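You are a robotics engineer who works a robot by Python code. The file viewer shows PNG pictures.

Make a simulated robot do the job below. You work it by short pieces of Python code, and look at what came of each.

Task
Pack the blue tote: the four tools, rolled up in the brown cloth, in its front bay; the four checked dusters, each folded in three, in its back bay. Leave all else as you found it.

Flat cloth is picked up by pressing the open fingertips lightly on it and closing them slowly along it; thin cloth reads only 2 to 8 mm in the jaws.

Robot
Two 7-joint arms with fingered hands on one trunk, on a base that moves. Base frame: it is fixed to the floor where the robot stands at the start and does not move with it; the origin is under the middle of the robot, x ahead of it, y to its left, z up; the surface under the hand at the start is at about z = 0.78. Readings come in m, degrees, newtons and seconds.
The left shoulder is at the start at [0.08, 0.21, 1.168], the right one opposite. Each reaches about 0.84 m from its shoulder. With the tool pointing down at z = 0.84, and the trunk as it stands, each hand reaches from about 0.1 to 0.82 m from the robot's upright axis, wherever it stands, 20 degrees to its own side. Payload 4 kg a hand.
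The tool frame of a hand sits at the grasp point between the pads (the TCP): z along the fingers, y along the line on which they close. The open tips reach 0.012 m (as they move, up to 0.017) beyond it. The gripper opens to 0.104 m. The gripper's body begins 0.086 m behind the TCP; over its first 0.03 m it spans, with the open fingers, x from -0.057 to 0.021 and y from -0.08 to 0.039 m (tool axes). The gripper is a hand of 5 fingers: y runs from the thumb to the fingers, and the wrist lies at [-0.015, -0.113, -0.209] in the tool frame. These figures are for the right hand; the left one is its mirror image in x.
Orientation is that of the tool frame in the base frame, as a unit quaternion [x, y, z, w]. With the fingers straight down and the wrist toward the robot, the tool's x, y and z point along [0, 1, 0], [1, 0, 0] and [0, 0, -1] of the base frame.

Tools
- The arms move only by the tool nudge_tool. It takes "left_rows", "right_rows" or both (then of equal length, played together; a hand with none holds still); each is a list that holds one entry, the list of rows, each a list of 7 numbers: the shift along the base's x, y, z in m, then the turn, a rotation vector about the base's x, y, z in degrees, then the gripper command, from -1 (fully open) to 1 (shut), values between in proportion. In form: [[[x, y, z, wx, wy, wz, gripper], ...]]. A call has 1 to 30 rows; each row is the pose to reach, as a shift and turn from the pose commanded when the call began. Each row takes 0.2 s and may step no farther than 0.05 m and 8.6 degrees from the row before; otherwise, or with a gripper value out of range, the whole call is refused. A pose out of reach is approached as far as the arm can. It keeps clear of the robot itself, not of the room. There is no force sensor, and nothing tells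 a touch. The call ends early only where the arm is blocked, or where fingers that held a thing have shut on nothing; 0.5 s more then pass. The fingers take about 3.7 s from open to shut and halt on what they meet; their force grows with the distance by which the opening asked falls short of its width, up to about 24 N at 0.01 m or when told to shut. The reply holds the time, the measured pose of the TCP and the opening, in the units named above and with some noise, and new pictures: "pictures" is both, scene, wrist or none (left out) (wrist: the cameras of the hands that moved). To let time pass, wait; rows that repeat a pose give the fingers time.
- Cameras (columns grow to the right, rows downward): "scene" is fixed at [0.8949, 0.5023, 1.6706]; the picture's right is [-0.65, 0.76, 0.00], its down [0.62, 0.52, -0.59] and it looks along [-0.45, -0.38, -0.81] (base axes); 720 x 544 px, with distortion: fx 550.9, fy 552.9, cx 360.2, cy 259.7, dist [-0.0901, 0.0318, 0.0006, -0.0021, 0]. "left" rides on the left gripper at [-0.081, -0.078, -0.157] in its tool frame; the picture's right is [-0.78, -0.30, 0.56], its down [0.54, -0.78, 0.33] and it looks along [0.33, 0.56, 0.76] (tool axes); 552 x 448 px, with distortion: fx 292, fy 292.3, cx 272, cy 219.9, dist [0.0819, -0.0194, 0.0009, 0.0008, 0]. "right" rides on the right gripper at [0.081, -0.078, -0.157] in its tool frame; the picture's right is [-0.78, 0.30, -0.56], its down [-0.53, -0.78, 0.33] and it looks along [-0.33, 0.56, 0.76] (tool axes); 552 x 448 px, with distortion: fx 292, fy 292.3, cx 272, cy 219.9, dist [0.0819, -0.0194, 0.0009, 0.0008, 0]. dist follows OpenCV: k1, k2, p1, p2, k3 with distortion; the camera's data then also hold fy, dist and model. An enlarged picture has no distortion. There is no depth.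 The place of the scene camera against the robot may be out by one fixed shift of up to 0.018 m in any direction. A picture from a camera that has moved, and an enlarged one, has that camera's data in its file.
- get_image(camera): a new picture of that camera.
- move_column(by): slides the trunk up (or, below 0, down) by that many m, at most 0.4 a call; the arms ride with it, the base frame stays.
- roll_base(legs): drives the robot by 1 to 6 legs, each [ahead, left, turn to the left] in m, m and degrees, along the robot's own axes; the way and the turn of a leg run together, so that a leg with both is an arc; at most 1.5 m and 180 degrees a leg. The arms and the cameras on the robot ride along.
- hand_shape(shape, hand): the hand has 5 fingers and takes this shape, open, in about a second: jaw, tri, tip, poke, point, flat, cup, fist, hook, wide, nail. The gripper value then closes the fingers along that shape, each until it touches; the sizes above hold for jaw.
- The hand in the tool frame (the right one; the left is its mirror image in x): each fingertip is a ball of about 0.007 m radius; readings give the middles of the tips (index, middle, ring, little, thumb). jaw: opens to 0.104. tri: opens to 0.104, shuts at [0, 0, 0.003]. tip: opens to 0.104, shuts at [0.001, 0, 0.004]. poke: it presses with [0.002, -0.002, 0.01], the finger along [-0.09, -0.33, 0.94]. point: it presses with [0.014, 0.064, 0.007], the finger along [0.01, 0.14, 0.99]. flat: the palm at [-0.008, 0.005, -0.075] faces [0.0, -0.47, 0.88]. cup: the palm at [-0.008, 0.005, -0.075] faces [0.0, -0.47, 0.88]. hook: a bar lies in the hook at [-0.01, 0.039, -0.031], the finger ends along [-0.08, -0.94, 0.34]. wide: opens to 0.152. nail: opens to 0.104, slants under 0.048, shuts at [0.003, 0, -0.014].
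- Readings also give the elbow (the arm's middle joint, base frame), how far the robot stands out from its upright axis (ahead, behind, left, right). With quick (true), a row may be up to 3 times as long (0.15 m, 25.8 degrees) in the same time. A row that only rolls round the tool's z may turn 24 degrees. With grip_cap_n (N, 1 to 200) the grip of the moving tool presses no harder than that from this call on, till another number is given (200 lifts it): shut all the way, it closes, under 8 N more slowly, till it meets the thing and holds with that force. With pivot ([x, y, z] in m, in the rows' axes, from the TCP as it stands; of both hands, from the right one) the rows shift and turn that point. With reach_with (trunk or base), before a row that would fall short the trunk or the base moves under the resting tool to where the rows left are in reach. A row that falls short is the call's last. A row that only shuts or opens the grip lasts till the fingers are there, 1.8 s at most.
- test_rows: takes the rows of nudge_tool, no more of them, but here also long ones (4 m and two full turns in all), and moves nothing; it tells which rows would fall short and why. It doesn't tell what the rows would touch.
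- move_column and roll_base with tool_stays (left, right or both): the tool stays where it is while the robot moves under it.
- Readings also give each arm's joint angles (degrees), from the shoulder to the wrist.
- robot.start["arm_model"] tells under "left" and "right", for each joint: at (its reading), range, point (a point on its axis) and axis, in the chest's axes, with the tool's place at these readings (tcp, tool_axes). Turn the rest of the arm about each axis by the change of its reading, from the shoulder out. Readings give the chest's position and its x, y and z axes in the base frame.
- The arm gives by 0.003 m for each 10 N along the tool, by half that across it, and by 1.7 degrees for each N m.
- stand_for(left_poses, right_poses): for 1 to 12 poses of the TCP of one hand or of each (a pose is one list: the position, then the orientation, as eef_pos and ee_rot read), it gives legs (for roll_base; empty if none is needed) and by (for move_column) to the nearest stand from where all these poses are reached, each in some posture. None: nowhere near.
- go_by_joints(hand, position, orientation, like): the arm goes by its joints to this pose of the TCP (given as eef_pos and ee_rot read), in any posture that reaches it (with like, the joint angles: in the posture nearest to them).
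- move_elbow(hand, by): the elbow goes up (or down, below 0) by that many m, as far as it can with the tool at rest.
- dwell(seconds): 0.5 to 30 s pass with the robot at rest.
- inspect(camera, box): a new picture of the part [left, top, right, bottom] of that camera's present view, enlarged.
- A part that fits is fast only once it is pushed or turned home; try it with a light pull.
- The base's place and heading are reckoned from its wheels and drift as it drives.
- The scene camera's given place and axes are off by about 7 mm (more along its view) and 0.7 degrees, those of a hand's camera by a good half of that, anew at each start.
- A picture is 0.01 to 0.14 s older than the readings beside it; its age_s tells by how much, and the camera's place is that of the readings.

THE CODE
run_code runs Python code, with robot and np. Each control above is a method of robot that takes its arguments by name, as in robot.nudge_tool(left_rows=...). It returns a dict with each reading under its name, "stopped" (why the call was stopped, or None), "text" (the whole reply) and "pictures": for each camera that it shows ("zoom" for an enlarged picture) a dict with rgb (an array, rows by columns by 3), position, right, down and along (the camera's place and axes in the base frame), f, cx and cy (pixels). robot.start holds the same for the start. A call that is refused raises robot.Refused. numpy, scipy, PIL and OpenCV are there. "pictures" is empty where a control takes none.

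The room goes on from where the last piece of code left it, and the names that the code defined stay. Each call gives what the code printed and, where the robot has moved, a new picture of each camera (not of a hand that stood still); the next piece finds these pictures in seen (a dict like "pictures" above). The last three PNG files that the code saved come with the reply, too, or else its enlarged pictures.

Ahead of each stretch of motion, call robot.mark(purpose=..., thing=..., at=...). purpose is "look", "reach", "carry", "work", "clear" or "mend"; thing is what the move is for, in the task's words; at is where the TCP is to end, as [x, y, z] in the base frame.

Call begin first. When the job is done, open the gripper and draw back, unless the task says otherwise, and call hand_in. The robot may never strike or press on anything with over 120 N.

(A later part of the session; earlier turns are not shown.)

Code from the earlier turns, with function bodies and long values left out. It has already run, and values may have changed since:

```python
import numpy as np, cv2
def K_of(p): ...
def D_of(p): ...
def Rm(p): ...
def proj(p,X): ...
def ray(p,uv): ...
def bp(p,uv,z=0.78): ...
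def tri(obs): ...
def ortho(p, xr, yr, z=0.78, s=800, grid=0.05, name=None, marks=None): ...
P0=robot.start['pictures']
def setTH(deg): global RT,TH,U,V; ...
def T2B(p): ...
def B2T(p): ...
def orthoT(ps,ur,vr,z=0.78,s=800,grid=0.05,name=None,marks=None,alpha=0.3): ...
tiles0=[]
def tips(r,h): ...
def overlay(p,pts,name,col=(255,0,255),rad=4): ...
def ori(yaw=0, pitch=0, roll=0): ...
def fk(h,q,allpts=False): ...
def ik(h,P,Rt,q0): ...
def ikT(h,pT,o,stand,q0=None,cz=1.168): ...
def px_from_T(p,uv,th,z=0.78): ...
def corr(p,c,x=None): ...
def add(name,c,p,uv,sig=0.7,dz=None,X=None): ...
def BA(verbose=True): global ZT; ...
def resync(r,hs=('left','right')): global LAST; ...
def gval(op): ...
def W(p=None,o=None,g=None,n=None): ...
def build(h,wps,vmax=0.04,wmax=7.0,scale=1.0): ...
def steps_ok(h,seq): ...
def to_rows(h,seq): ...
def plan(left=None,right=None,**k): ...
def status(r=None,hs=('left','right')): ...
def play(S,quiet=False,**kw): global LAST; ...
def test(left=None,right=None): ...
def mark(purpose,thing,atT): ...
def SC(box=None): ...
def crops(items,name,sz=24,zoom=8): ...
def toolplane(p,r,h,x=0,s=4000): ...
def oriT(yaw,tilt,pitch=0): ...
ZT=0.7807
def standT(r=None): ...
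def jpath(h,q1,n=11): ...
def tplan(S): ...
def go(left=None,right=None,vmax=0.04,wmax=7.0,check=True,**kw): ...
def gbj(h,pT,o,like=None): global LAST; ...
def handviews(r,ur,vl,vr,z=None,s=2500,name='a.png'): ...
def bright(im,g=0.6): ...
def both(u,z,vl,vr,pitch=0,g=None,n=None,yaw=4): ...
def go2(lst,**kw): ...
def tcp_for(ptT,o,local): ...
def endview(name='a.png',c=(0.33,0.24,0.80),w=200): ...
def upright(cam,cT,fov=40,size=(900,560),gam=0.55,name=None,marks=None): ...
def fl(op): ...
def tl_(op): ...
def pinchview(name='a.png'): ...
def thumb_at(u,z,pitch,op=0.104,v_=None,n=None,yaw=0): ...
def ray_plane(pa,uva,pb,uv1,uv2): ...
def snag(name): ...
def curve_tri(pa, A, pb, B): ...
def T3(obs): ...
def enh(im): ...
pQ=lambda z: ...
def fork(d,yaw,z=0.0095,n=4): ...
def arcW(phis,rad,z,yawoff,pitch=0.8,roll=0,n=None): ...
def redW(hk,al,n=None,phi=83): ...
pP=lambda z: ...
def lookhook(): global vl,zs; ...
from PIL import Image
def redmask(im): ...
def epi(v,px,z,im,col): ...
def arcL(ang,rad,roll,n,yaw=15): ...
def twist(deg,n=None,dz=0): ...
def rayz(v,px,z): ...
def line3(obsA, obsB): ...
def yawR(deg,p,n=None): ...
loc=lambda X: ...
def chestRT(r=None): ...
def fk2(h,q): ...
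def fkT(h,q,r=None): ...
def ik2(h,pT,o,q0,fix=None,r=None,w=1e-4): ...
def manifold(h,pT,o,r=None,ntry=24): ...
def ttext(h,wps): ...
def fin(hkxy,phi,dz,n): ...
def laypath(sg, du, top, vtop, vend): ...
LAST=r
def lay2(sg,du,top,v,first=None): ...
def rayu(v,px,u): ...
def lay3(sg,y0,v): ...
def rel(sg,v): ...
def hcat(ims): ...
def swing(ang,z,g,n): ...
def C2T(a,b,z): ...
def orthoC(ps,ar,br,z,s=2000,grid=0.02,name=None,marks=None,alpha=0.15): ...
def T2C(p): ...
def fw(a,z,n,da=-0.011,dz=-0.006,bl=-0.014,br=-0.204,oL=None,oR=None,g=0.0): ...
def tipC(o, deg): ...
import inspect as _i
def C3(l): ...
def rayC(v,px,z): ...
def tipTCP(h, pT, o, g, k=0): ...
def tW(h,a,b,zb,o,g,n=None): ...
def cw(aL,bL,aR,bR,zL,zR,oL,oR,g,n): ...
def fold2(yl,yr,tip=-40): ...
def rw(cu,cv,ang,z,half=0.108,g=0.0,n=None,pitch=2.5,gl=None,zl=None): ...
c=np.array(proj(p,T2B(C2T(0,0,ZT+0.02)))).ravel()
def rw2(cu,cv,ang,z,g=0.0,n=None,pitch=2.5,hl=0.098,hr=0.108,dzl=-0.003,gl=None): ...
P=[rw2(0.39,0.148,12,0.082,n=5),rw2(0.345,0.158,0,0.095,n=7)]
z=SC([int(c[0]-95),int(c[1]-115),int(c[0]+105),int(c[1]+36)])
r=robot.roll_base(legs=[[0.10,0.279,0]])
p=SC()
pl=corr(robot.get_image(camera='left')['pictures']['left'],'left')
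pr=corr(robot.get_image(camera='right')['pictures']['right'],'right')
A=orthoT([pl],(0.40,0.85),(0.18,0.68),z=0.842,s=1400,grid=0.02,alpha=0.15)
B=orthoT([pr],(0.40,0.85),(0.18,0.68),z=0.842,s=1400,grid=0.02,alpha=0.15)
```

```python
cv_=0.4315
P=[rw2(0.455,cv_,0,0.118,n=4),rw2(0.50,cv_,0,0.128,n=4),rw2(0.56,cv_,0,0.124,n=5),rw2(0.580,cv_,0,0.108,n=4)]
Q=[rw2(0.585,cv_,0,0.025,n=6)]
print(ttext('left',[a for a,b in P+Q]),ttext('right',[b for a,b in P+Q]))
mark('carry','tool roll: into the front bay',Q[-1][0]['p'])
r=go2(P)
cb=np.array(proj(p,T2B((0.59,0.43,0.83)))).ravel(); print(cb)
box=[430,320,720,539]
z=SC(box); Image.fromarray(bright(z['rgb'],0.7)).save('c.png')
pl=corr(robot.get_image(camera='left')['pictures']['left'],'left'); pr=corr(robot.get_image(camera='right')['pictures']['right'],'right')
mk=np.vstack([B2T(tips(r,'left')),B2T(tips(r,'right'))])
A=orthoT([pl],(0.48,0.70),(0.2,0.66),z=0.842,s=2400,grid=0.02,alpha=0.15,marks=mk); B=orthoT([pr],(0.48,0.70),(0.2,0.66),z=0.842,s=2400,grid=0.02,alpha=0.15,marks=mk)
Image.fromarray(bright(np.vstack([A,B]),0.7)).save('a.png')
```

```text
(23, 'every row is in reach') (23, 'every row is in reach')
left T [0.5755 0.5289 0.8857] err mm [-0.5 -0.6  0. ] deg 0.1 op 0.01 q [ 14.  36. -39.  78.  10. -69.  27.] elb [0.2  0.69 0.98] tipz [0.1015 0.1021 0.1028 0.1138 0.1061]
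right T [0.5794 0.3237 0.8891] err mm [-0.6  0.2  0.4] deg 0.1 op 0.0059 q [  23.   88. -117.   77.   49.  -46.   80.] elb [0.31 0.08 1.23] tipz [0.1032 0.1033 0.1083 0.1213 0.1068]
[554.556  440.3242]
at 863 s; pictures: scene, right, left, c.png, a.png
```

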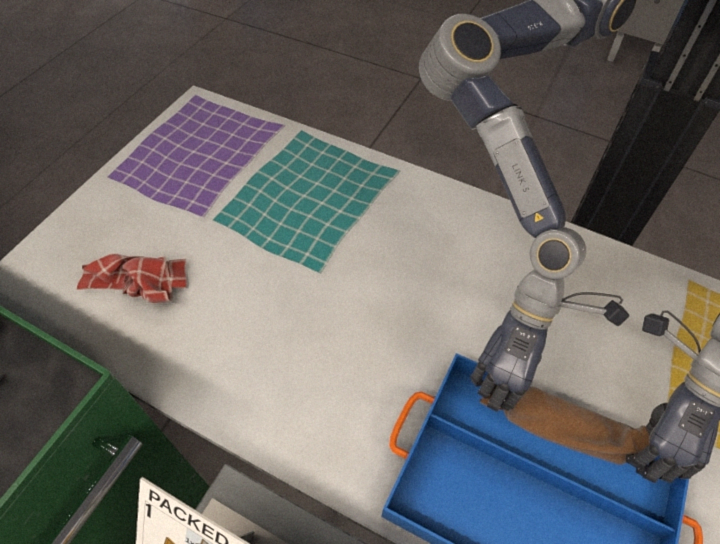

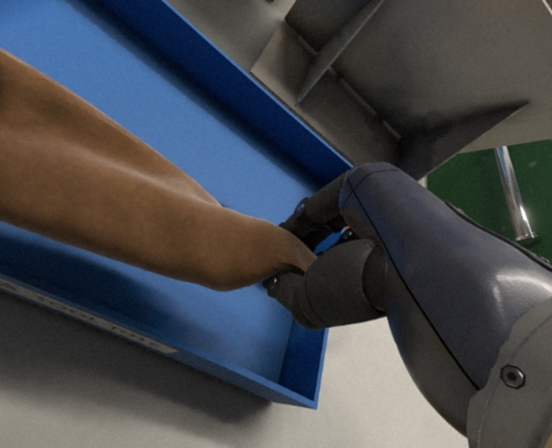

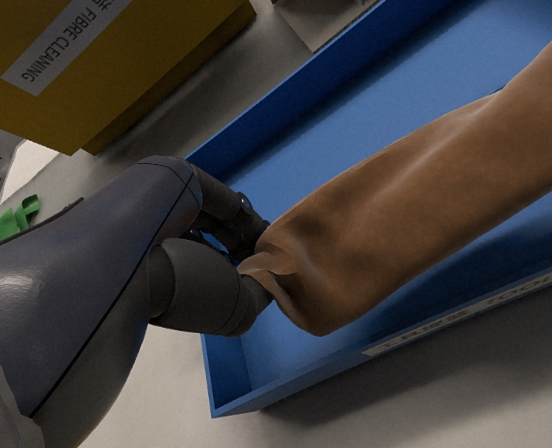

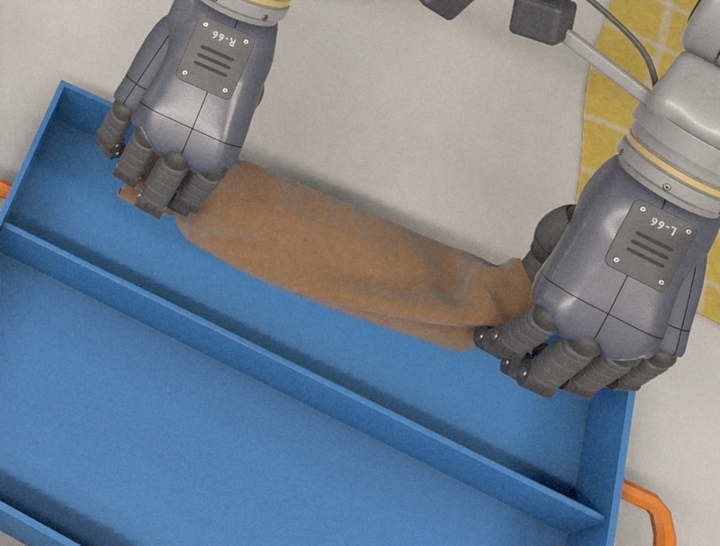

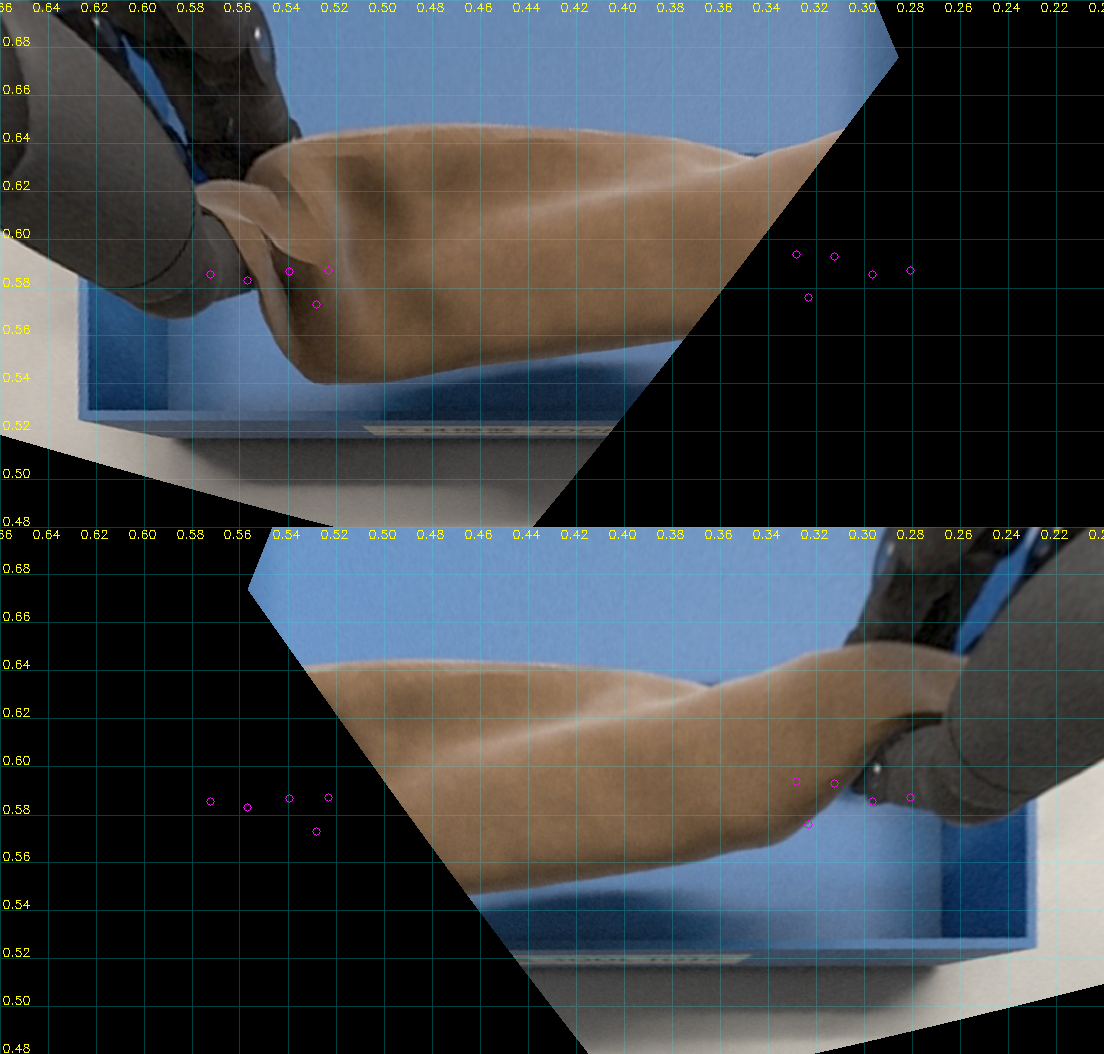

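```python
Q=[rw2(0.5845,cv_,-1.5,0.085,n=3),rw2(0.5845,cv_,-1.5,0.045,n=5),rw2(0.5845,cv_,-1.5,0.026,n=4)]
print([np.round(w['p'],4) for w in Q[-1]])
r=go2(Q)
z=SC(box); Image.fromarray(bright(z['rgb'],0.7)).save('c.png')
pinchview('a.png')
```

```text
[array([0.5831, 0.5296, 0.8037]), array([0.5817, 0.3235, 0.8067])]
left T [0.5832 0.5295 0.8044] err mm [ 0.1 -0.1  0.7] deg 0.3 op 0.0078 q [ 13.  33. -39.  66.   9. -54.  25.] elb [0.19 0.69 0.98] tipz [0.0206 0.0205 0.0216 0.0326 0.0236]
right T [0.5813 0.3236 0.8074] err mm [-0.4  0.1  0.7] deg 0.2 op 0.0059 q [  19.   77. -121.   66.   40.  -41.   86.] elb [0.31 0.11 1.18] tipz [0.0215 0.0216 0.0266 0.0395 0.0252]
at 867 s; pictures: scene, right, left, c.png, a.png
```

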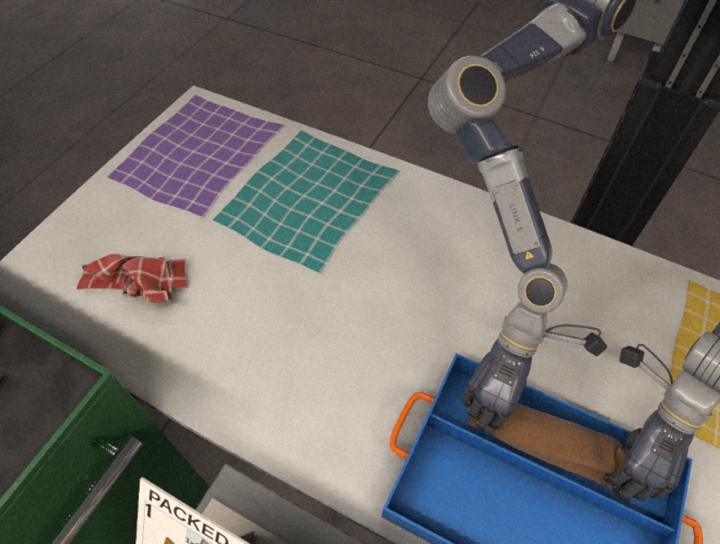

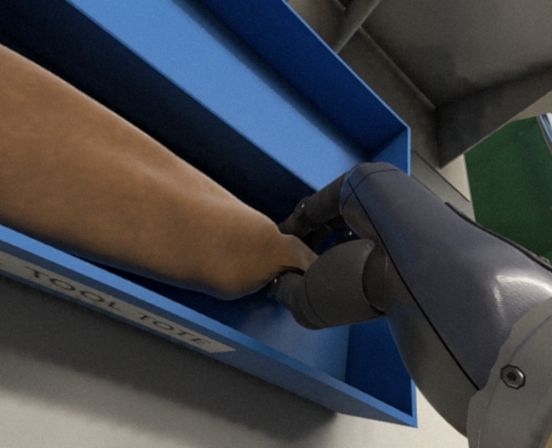

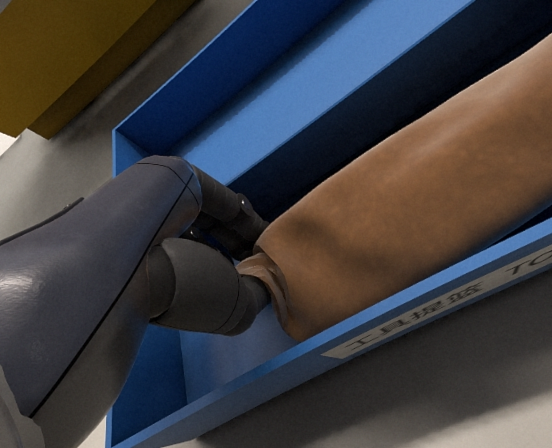

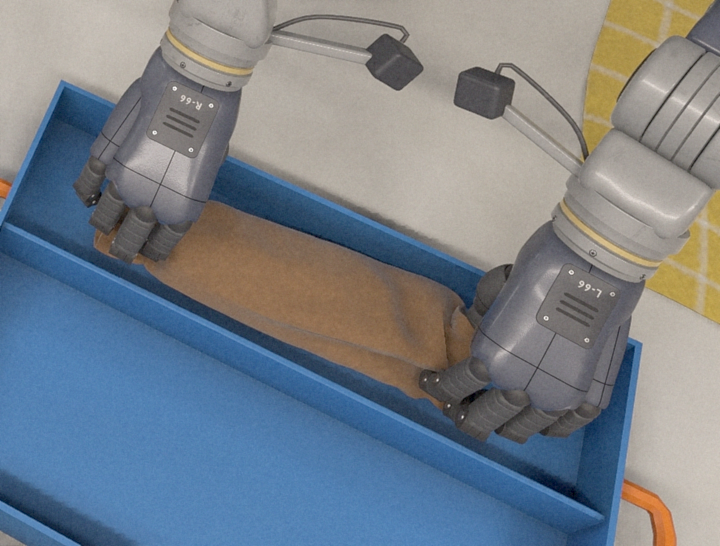

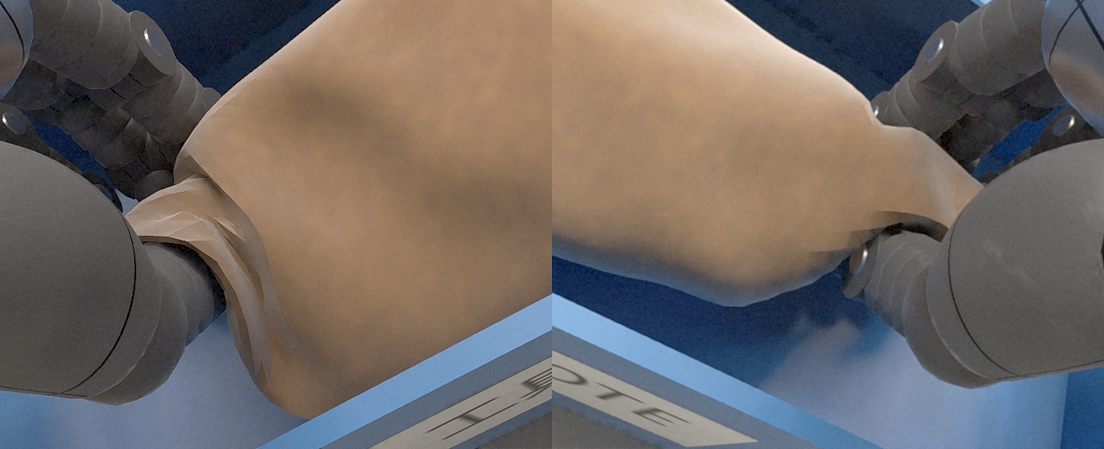

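```python
def lr(uL,vL,zL,oL,uR,vR,zR,oR,g,n,gR=None): return W((uL,vL,ZT+zL),oL,g,n),W((uR,vR,ZT+zR),oR,g if gR is None else gR,n)
oL=ori(-2.5,2.5,-5); oR=ori(-1.5,2.5)
P=[lr(0.583,0.531,0.023,oL,0.582,0.322,0.025,oR,0.028,5),
   lr(0.583,0.548,0.026,ori(-2,2.5,-3),0.582,0.303,0.028,oR,0.030,4),
   lr(0.583,0.550,0.075,ori(-2,2.5,-3),0.582,0.301,0.075,oR,0.034,5),
   lr(0.570,0.552,0.125,ori(-3,4,0),0.570,0.299,0.125,ori(2,4),0.04,3)]
mark('clear','tool roll: let go',P[-1][0]['p'])
r=go2(P)
z=SC(box); Image.fromarray(bright(z['rgb'],0.7)).save('c.png')
vl=upright('left',(0.583,0.48,0.81),fov=70,size=(1100,620),name='a.png')
vr=upright('right',(0.583,0.37,0.81),fov=70,size=(1100,620),name='b.png')
```

```text
left T [0.5698 0.5519 0.9059] err mm [-0.2 -0.1  0.2] deg 0.2 op 0.0389 q [ 17.  36. -40.  83.   8. -73.  23.] elb [0.2  0.7  0.98] tipz [0.1234 0.1233 0.127  0.139  0.1205]
right T [0.5696 0.2992 0.9059] err mm [-0.4  0.2  0.2] deg 0.3 op 0.0377 q [  29.   91. -119.   83.   48.  -43.   80.] elb [0.29 0.06 1.25] tipz [0.1234 0.1227 0.1264 0.1393 0.1205]
at 873 s; pictures: scene, right, left, c.png, a.png, b.png
```

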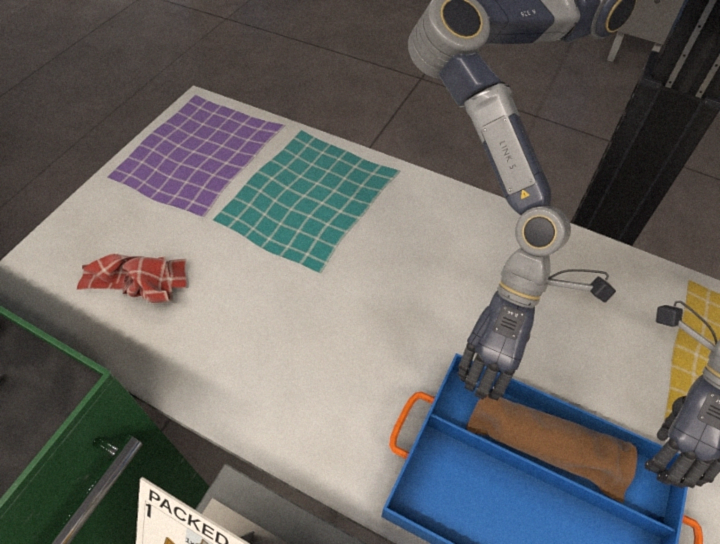

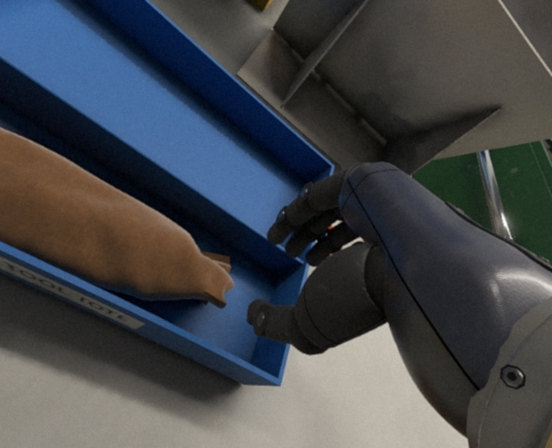

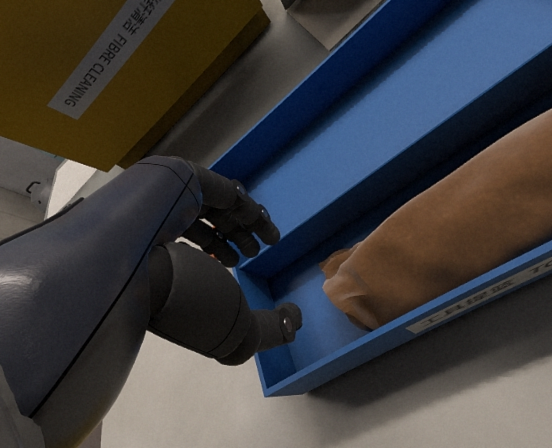

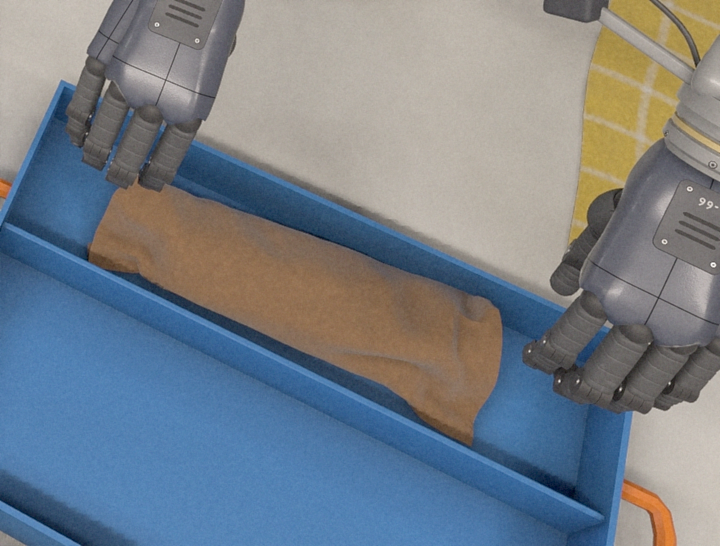

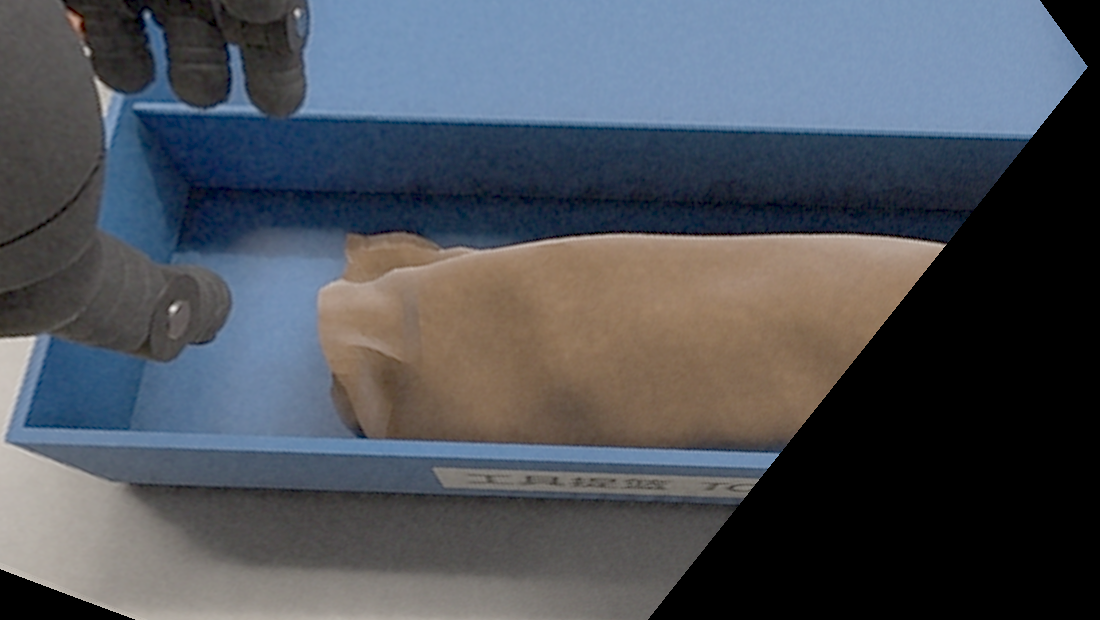

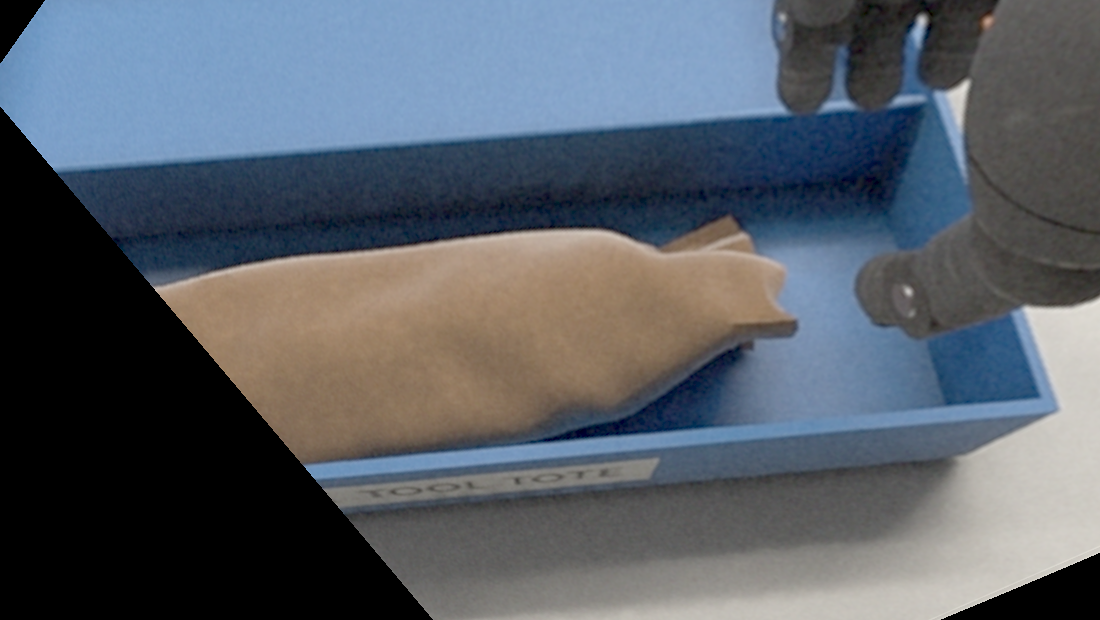

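```python
z=SC([120,460,280,544]); Image.fromarray(z['rgb']).save('a.png')
z=SC([90,70,420,320]); orthoT([z],(0.08,0.78),(-0.70,0.0),z=ZT+0.002,s=1400,grid=0.05,name='b.png',alpha=0.15)
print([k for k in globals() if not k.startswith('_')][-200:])
```

```text
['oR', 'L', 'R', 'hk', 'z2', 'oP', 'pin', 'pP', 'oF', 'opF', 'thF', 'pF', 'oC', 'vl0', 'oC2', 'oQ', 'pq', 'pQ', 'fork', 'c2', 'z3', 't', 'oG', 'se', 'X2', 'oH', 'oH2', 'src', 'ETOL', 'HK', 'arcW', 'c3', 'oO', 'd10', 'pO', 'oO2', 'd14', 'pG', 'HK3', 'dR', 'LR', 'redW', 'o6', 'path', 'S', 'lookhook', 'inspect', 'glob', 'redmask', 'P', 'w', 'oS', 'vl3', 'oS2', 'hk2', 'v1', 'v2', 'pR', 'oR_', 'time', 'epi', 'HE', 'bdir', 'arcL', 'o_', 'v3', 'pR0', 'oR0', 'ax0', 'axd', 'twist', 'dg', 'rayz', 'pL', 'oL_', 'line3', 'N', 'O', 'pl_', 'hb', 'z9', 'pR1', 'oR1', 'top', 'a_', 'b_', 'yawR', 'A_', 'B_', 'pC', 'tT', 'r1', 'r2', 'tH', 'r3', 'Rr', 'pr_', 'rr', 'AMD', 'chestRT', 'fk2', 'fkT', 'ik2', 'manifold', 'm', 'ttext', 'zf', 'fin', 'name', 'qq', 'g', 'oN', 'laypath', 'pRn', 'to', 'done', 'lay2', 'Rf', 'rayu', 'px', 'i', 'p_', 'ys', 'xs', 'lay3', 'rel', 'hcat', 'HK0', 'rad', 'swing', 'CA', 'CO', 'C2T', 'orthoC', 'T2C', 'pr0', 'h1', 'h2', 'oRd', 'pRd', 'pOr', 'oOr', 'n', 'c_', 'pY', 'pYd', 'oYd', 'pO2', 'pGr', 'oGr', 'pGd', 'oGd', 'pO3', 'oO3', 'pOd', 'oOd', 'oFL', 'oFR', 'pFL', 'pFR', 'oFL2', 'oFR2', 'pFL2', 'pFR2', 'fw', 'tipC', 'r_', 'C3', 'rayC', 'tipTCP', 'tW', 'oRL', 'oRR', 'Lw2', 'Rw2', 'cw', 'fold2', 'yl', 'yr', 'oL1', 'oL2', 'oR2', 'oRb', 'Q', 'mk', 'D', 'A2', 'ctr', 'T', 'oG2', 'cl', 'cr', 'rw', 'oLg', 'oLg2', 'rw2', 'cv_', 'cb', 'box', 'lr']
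at 873 s; pictures: a.png, b.png
```

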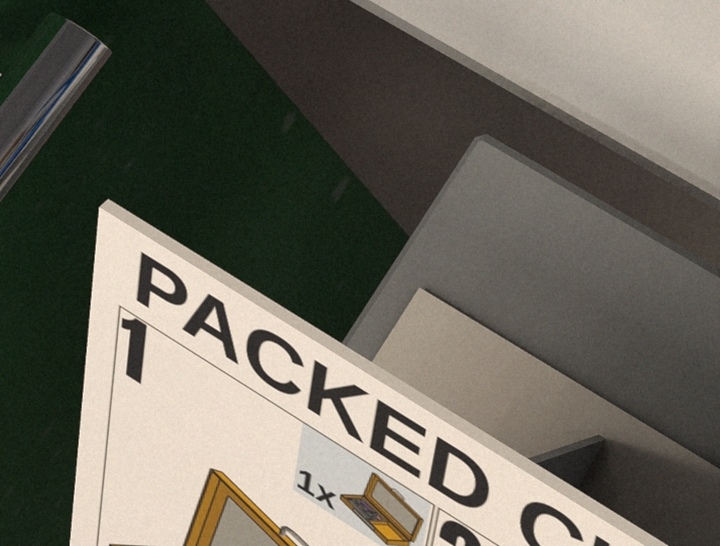

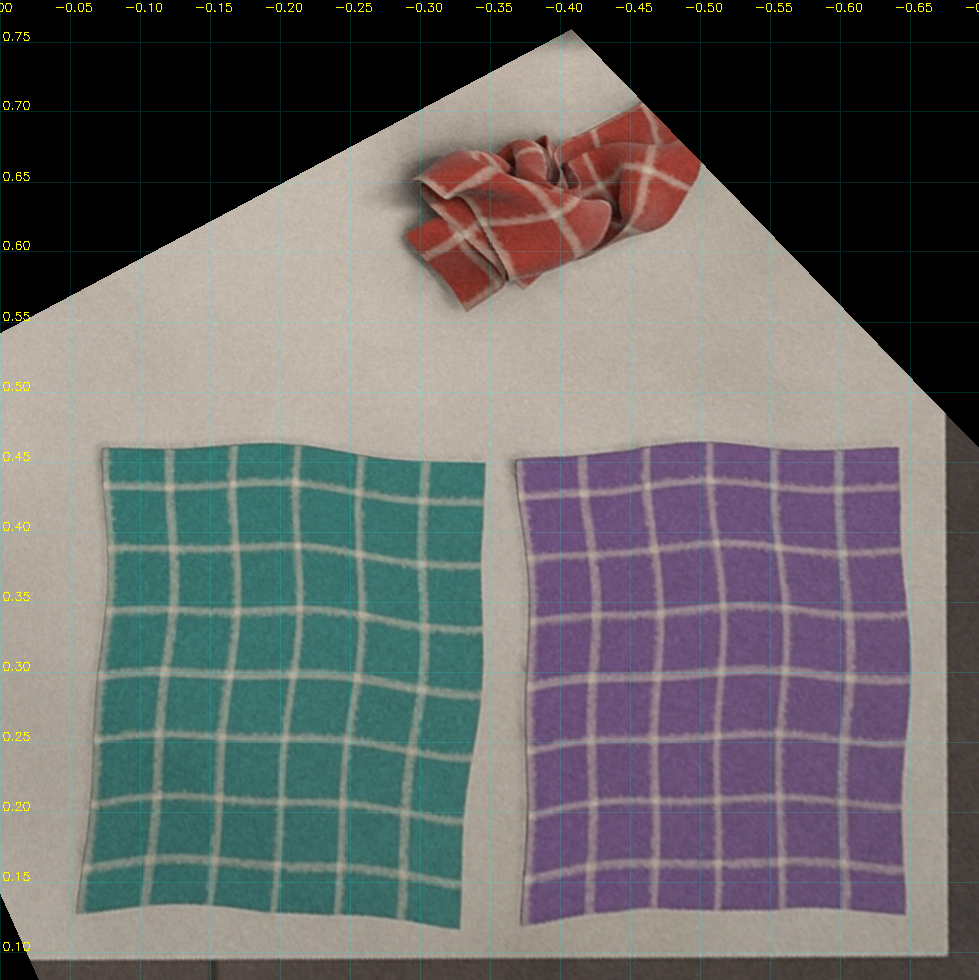

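```python
print({k:v for k,v in r.items() if k not in('pictures','text') and 'left_' not in k and 'right_' not in k})
pl=corr(robot.get_image(camera='left')['pictures']['left'],'left')
z=SC([600,230,720,470])
A=orthoT([z],(0.05,0.55),(0.5,1.0),z=ZT+0.002,s=1200,grid=0.05,alpha=0.15)
print(type(P0),type(tiles0),len(tiles0))
try:
    ps=[corr(P0[h],h) for h in ('left',)]
    B=orthoT(ps,(0.05,0.55),(0.5,1.0),z=ZT+0.002,s=1200,grid=0.05,alpha=0.15)
except Exception as e:
    print(e); B=A
Image.fromarray(np.hstack([A,B])).save('a.png')
```

```text
{'stopped': None, 'time_s': 873.1, "left joints allow a turn about the tool's z of": [120.0, -120.0], "right joints allow a turn about the tool's z of": [120.0, -20.0], 'trunk travel left (down, up)': [-0.611, 0.229], 'robot x, y, heading': [-0.1377, 0.4141, 12.6], 'stands out': [0.67, 0.27, 0.34, 0.45], 'chest position': [-0.1312, 0.4133, 1.236], 'chest axes': [[0.976, 0.2176, -0.0031], [-0.2176, 0.976, 0.0], [0.003, 0.0006, 1.0]]}
<class 'dict'> <class 'list'> 7
at 873 s; pictures: a.png
```

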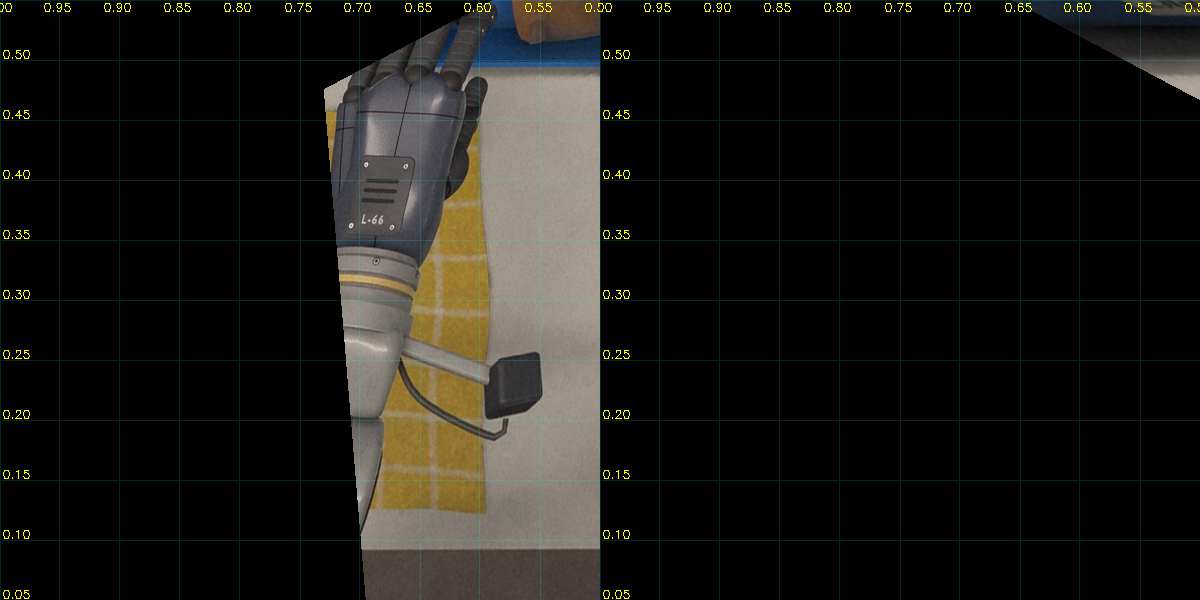

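```python
mark('reach','yellow duster',(0.44,0.855,ZT+0.125))
r=robot.roll_base(legs=[[-0.13,0.13,0.2],[0,0.17,0.2]]); resync(r); status(r,('left','right')); print(r['stopped'],standT(r),r['robot x, y, heading'])
pl=corr(robot.get_image(camera='left')['pictures']['left'],'left'); pr=corr(robot.get_image(camera='right')['pictures']['right'],'right'); p=SC()
A=orthoT([pl],(0.05,0.60),(0.5,1.0),z=ZT+0.002,s=1000,grid=0.05,alpha=0.15);B=orthoT([pr],(0.05,0.60),(0.5,1.0),z=ZT+0.002,s=1000,grid=0.05,alpha=0.15);D=orthoT([p],(0.05,0.60),(0.5,1.0),z=ZT+0.002,s=1000,grid=0.05,alpha=0.15)
Image.fromarray(np.hstack([A,B,D])).save('a.png')
```

```text
left T [0.4431 0.8542 0.9058] err mm [0. 0. 0.] deg 0.0 op 0.0389 q [ 17.  36. -40.  83.   8. -73.  23.] elb [0.07 1.   0.98] tipz [0.1233 0.1231 0.1268 0.1388 0.1204]
right T [0.4438 0.6012 0.9058] err mm [0. 0. 0.] deg 0.0 op 0.0377 q [  29.   91. -119.   83.   48.  -43.   80.] elb [0.17 0.36 1.25] tipz [0.1233 0.1227 0.1264 0.1393 0.1204]
None ((np.float64(-0.16093057841152872), np.float64(0.7325774149754624)), np.float64(1.2361)) [-0.3271, 0.6786, 12.6]
at 876 s; pictures: scene, right, left, a.png
```

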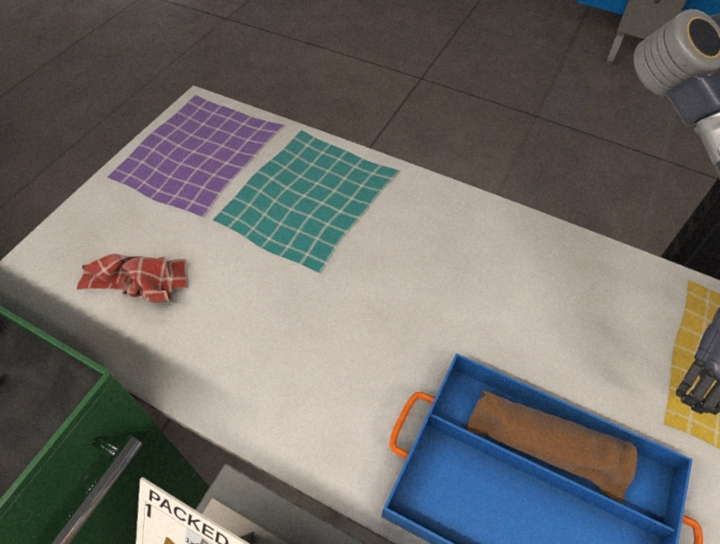

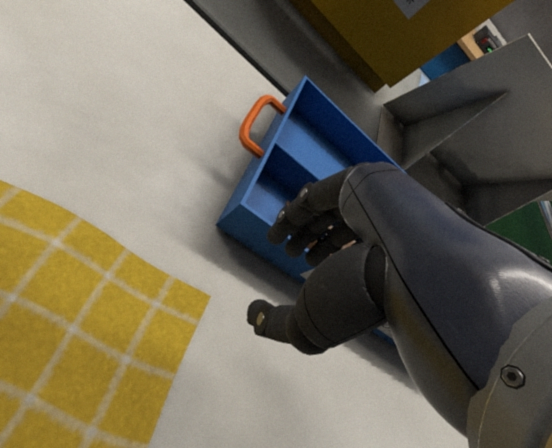

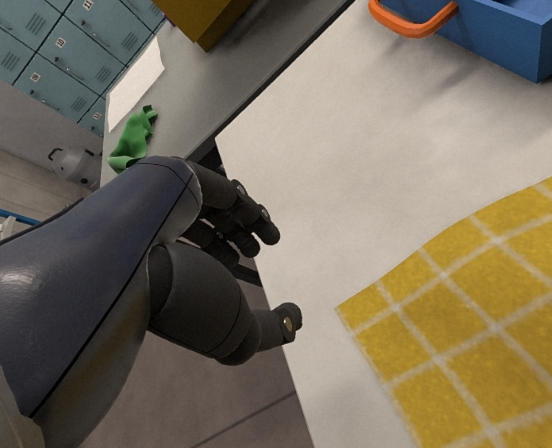

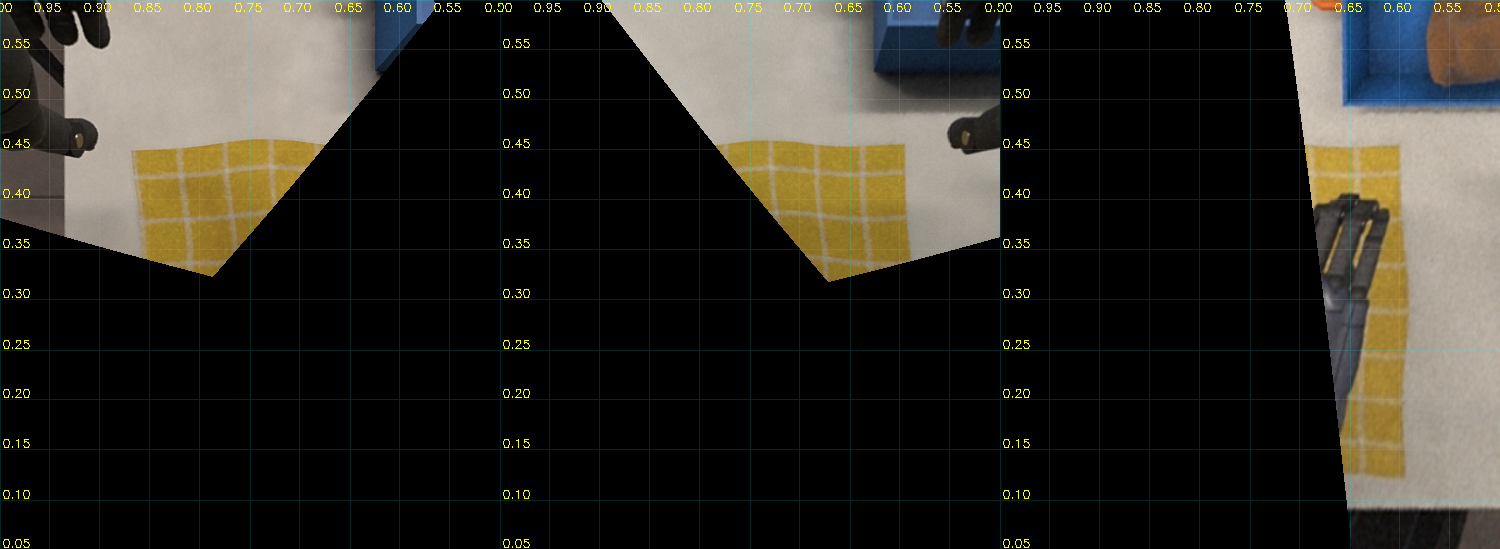

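```python
(bu,bv),cz=standT()
def rel(ah,z,pitch,n,half=0.11,g=0.04): return both(bu+ah,ZT+z,bv+half,bv-half,pitch,g,n,yaw=3)
T=[rel(0.39,0.07,2,5),rel(0.39,0.012,2,2),rel(0.55,0.20,8,5),rel(0.58,0.32,12,3),rel(0.645,0.25,12,3),rel(0.755,0.125,12,4),rel(0.655,0.02,0,4),rel(0.655,0.12,0,3)]
print(ttext('left',[a for a,b in T]),ttext('right',[b for a,b in T]))
q=np.array(LAST['left_joint angles'],float)
for a,b in T:
    q,e=ik2('right',b['p'],b['o'],q); print(np.round(q),round(e,4))
```

```text
(44, 'every row is in reach') (44, 'every row is in reach')
[ 14. -11. -32. 118. -15. -70.  12.] 0.0001
[ 14. -15. -29. 109. -15. -57.  12.] 0.0
[  4.  30. -23. 102.  -1. -86.  17.] 0.0001
[  2.  50. -19.  99.   4. -98.  16.] 0.0
[  2.  47. -20.  83.   3. -80.  16.] 0.0
[ -2.  56. -19.  39.   4. -45.  15.] 0.0
[ -1.  40. -20.  51.   3. -53.  16.] 0.0
[  0.  45. -19.  63.   5. -70.  15.] 0.0
at 876 s; pictures: scene
```

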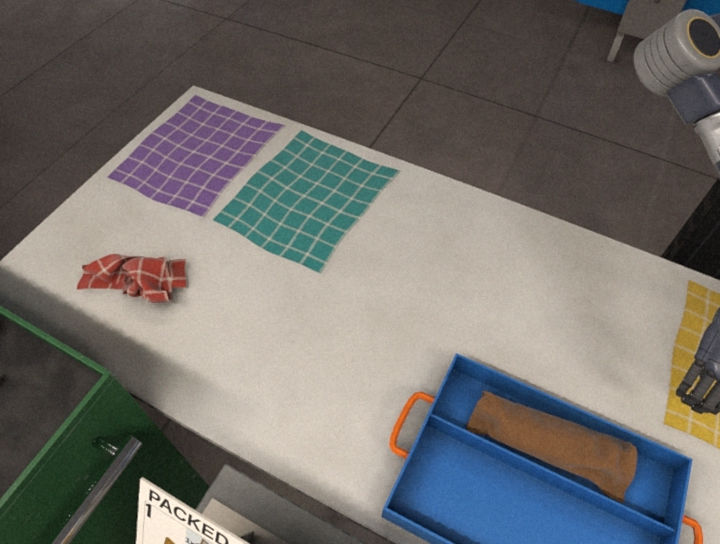

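```python
def dw(uL,vL,uR,vR,z,pitch,g,n,yaw=2,ang=0,zR=None):
    return W((uL,vL,z),ori(ang-yaw,pitch),g,n),W((uR,vR,z if zR is None else zR),ori(ang+yaw,pitch),g,n)
P=[dw(0.222,0.836,0.228,0.615,ZT+0.075,2,0.04,9)]
mark('reach','yellow duster: one third from its near edge',P[-1][0]['p'])
r=go2(P)
def dview(ur,vr,z=ZT+0.002,s=2200,name='a.png',grid=0.02,scene=True):
    global pl,pr,p
    pl=corr(robot.get_image(camera='left')['pictures']['left'],'left'); pr=corr(robot.get_image(camera='right')['pictures']['right'],'right'); p=SC()
    mk=np.vstack([B2T(tips(LAST,'left')),B2T(tips(LAST,'right'))])
    ims=[orthoT([q_],ur,vr,z=z,s=s,grid=grid,alpha=0.15,marks=mk) for q_ in ([pl,pr]+([p] if scene else []))]
    Image.fromarray(bright(np.hstack(ims),0.8)).save(name)
dview((0.08,0.48),(0.56,0.90),scene=False)
```

```text
left T [0.2216 0.8345 0.8564] err mm [-0.4 -1.5  0.7] deg 0.2 op 0.0389 q [ 25. -15. -42. 120. -18. -70.  12.] elb [-0.17  0.92  0.95] tipz [0.073  0.0727 0.0764 0.0883 0.072 ]
right T [0.2275 0.6139 0.8554] err mm [-0.5 -1.1 -0.3] deg 0.2 op 0.0377 q [  38.   78. -130.  119.   14.  -70.  108.] elb [0.14 0.32 1.19] tipz [0.0721 0.0715 0.0753 0.0882 0.0707]
at 878 s; pictures: scene, right, left, a.png
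```

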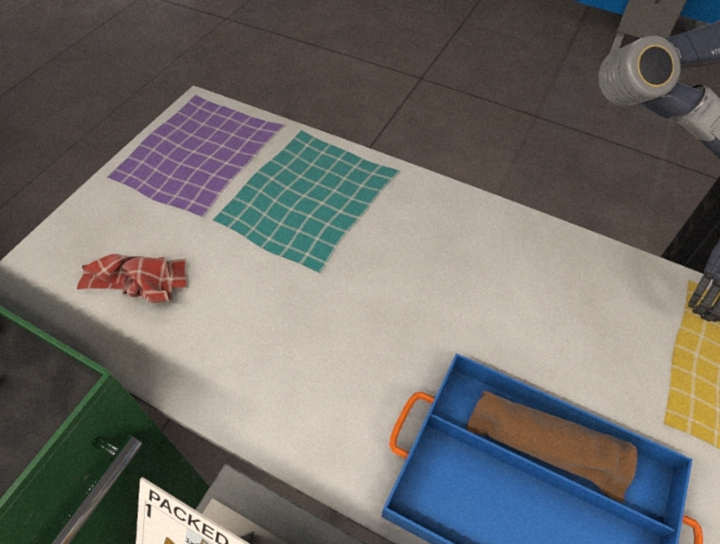

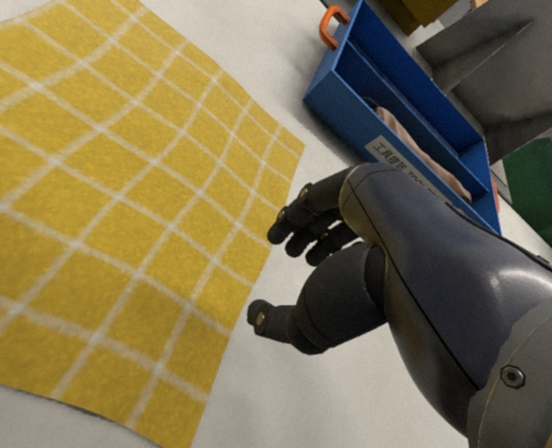

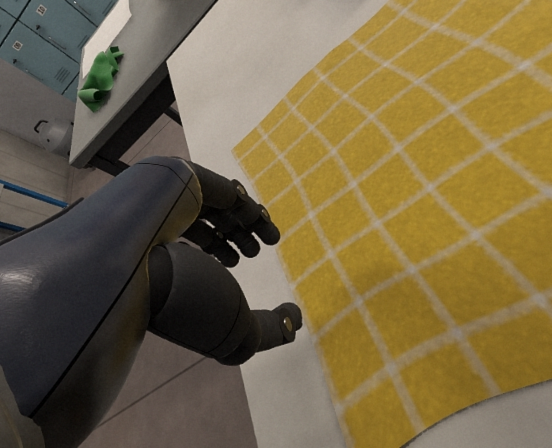

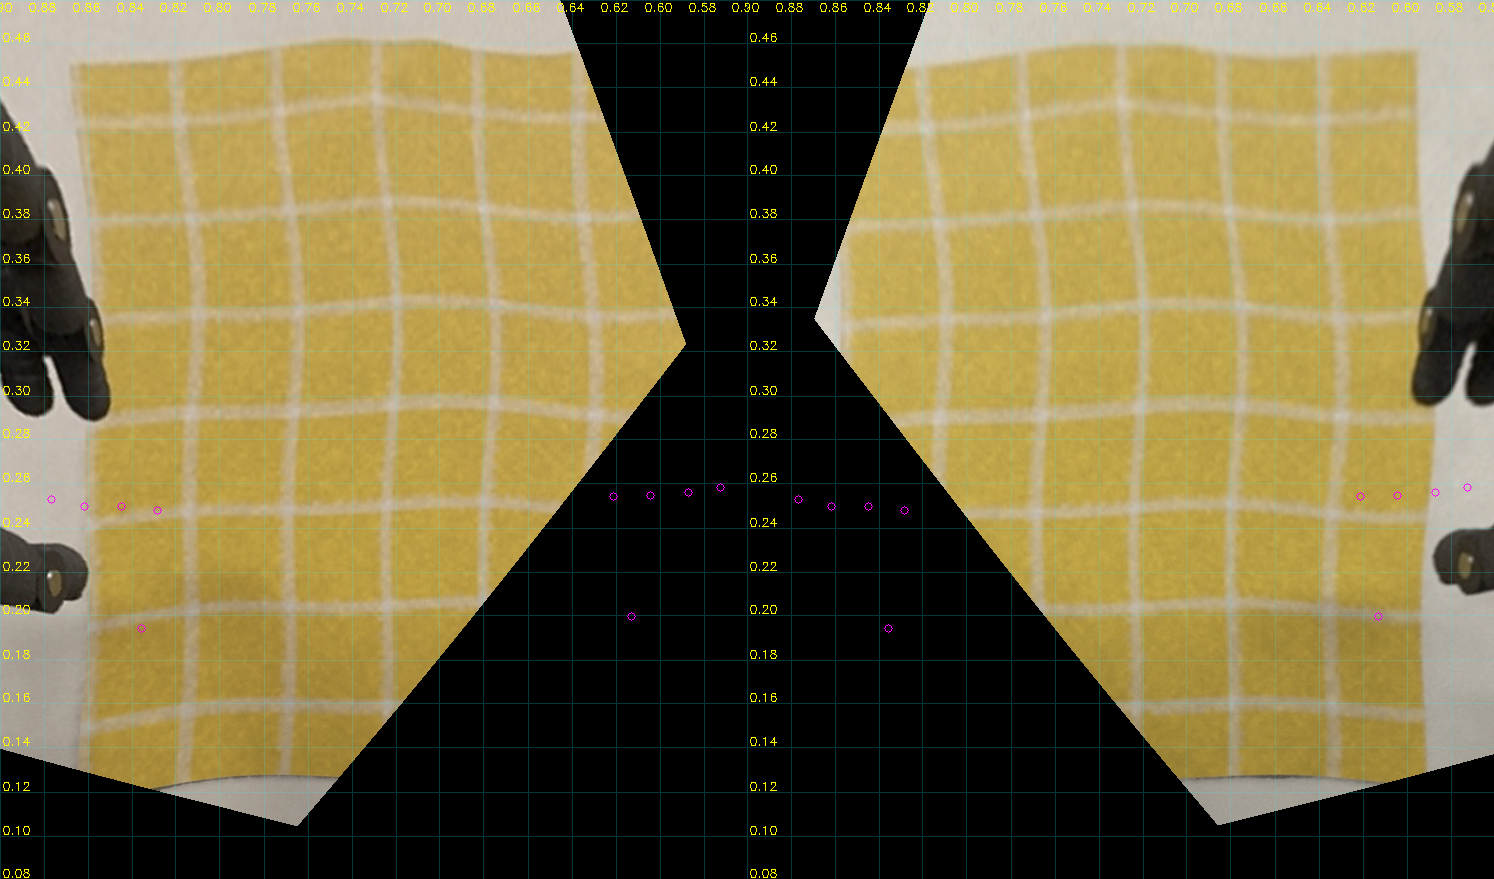

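```python
def pinch2(uL,vL,uR,vR,z=0.7922,g0=0.04,cap=12,ang=0,n=13):
    return go2([dw(uL,vL,uR,vR,z+0.012,1.5,g0,4,ang=ang),dw(uL,vL,uR,vR,z,1.5,g0,3,ang=ang),dw(uL,vL,uR,vR,z,3,0.0,n,ang=ang),dw(uL,vL,uR,vR,z,3,0.0,2,ang=ang)],grip_cap_n=cap)
mark('reach','yellow duster: pinch the fold line',(0.229,0.838,0.7922))
r=pinch2(0.229,0.838,0.232,0.615)
pinchview('a.png')
```

```text
left T [0.2289 0.8365 0.7929] err mm [-0.1 -1.5  0.7] deg 0.2 op 0.0 q [ 25. -19. -37. 109. -18. -54.  10.] elb [-0.19  0.91  0.96] tipz [0.0078 0.0093 0.0129 0.0244 0.0072]
right T [0.2314 0.614  0.7946] err mm [-0.6 -1.   2.4] deg 0.2 op 0.0 q [  38.   70. -136.  109.    5.  -66.  112.] elb [0.13 0.33 1.14] tipz [0.0092 0.0102 0.0138 0.0258 0.0097]
at 884 s; pictures: scene, right, left, a.png
```

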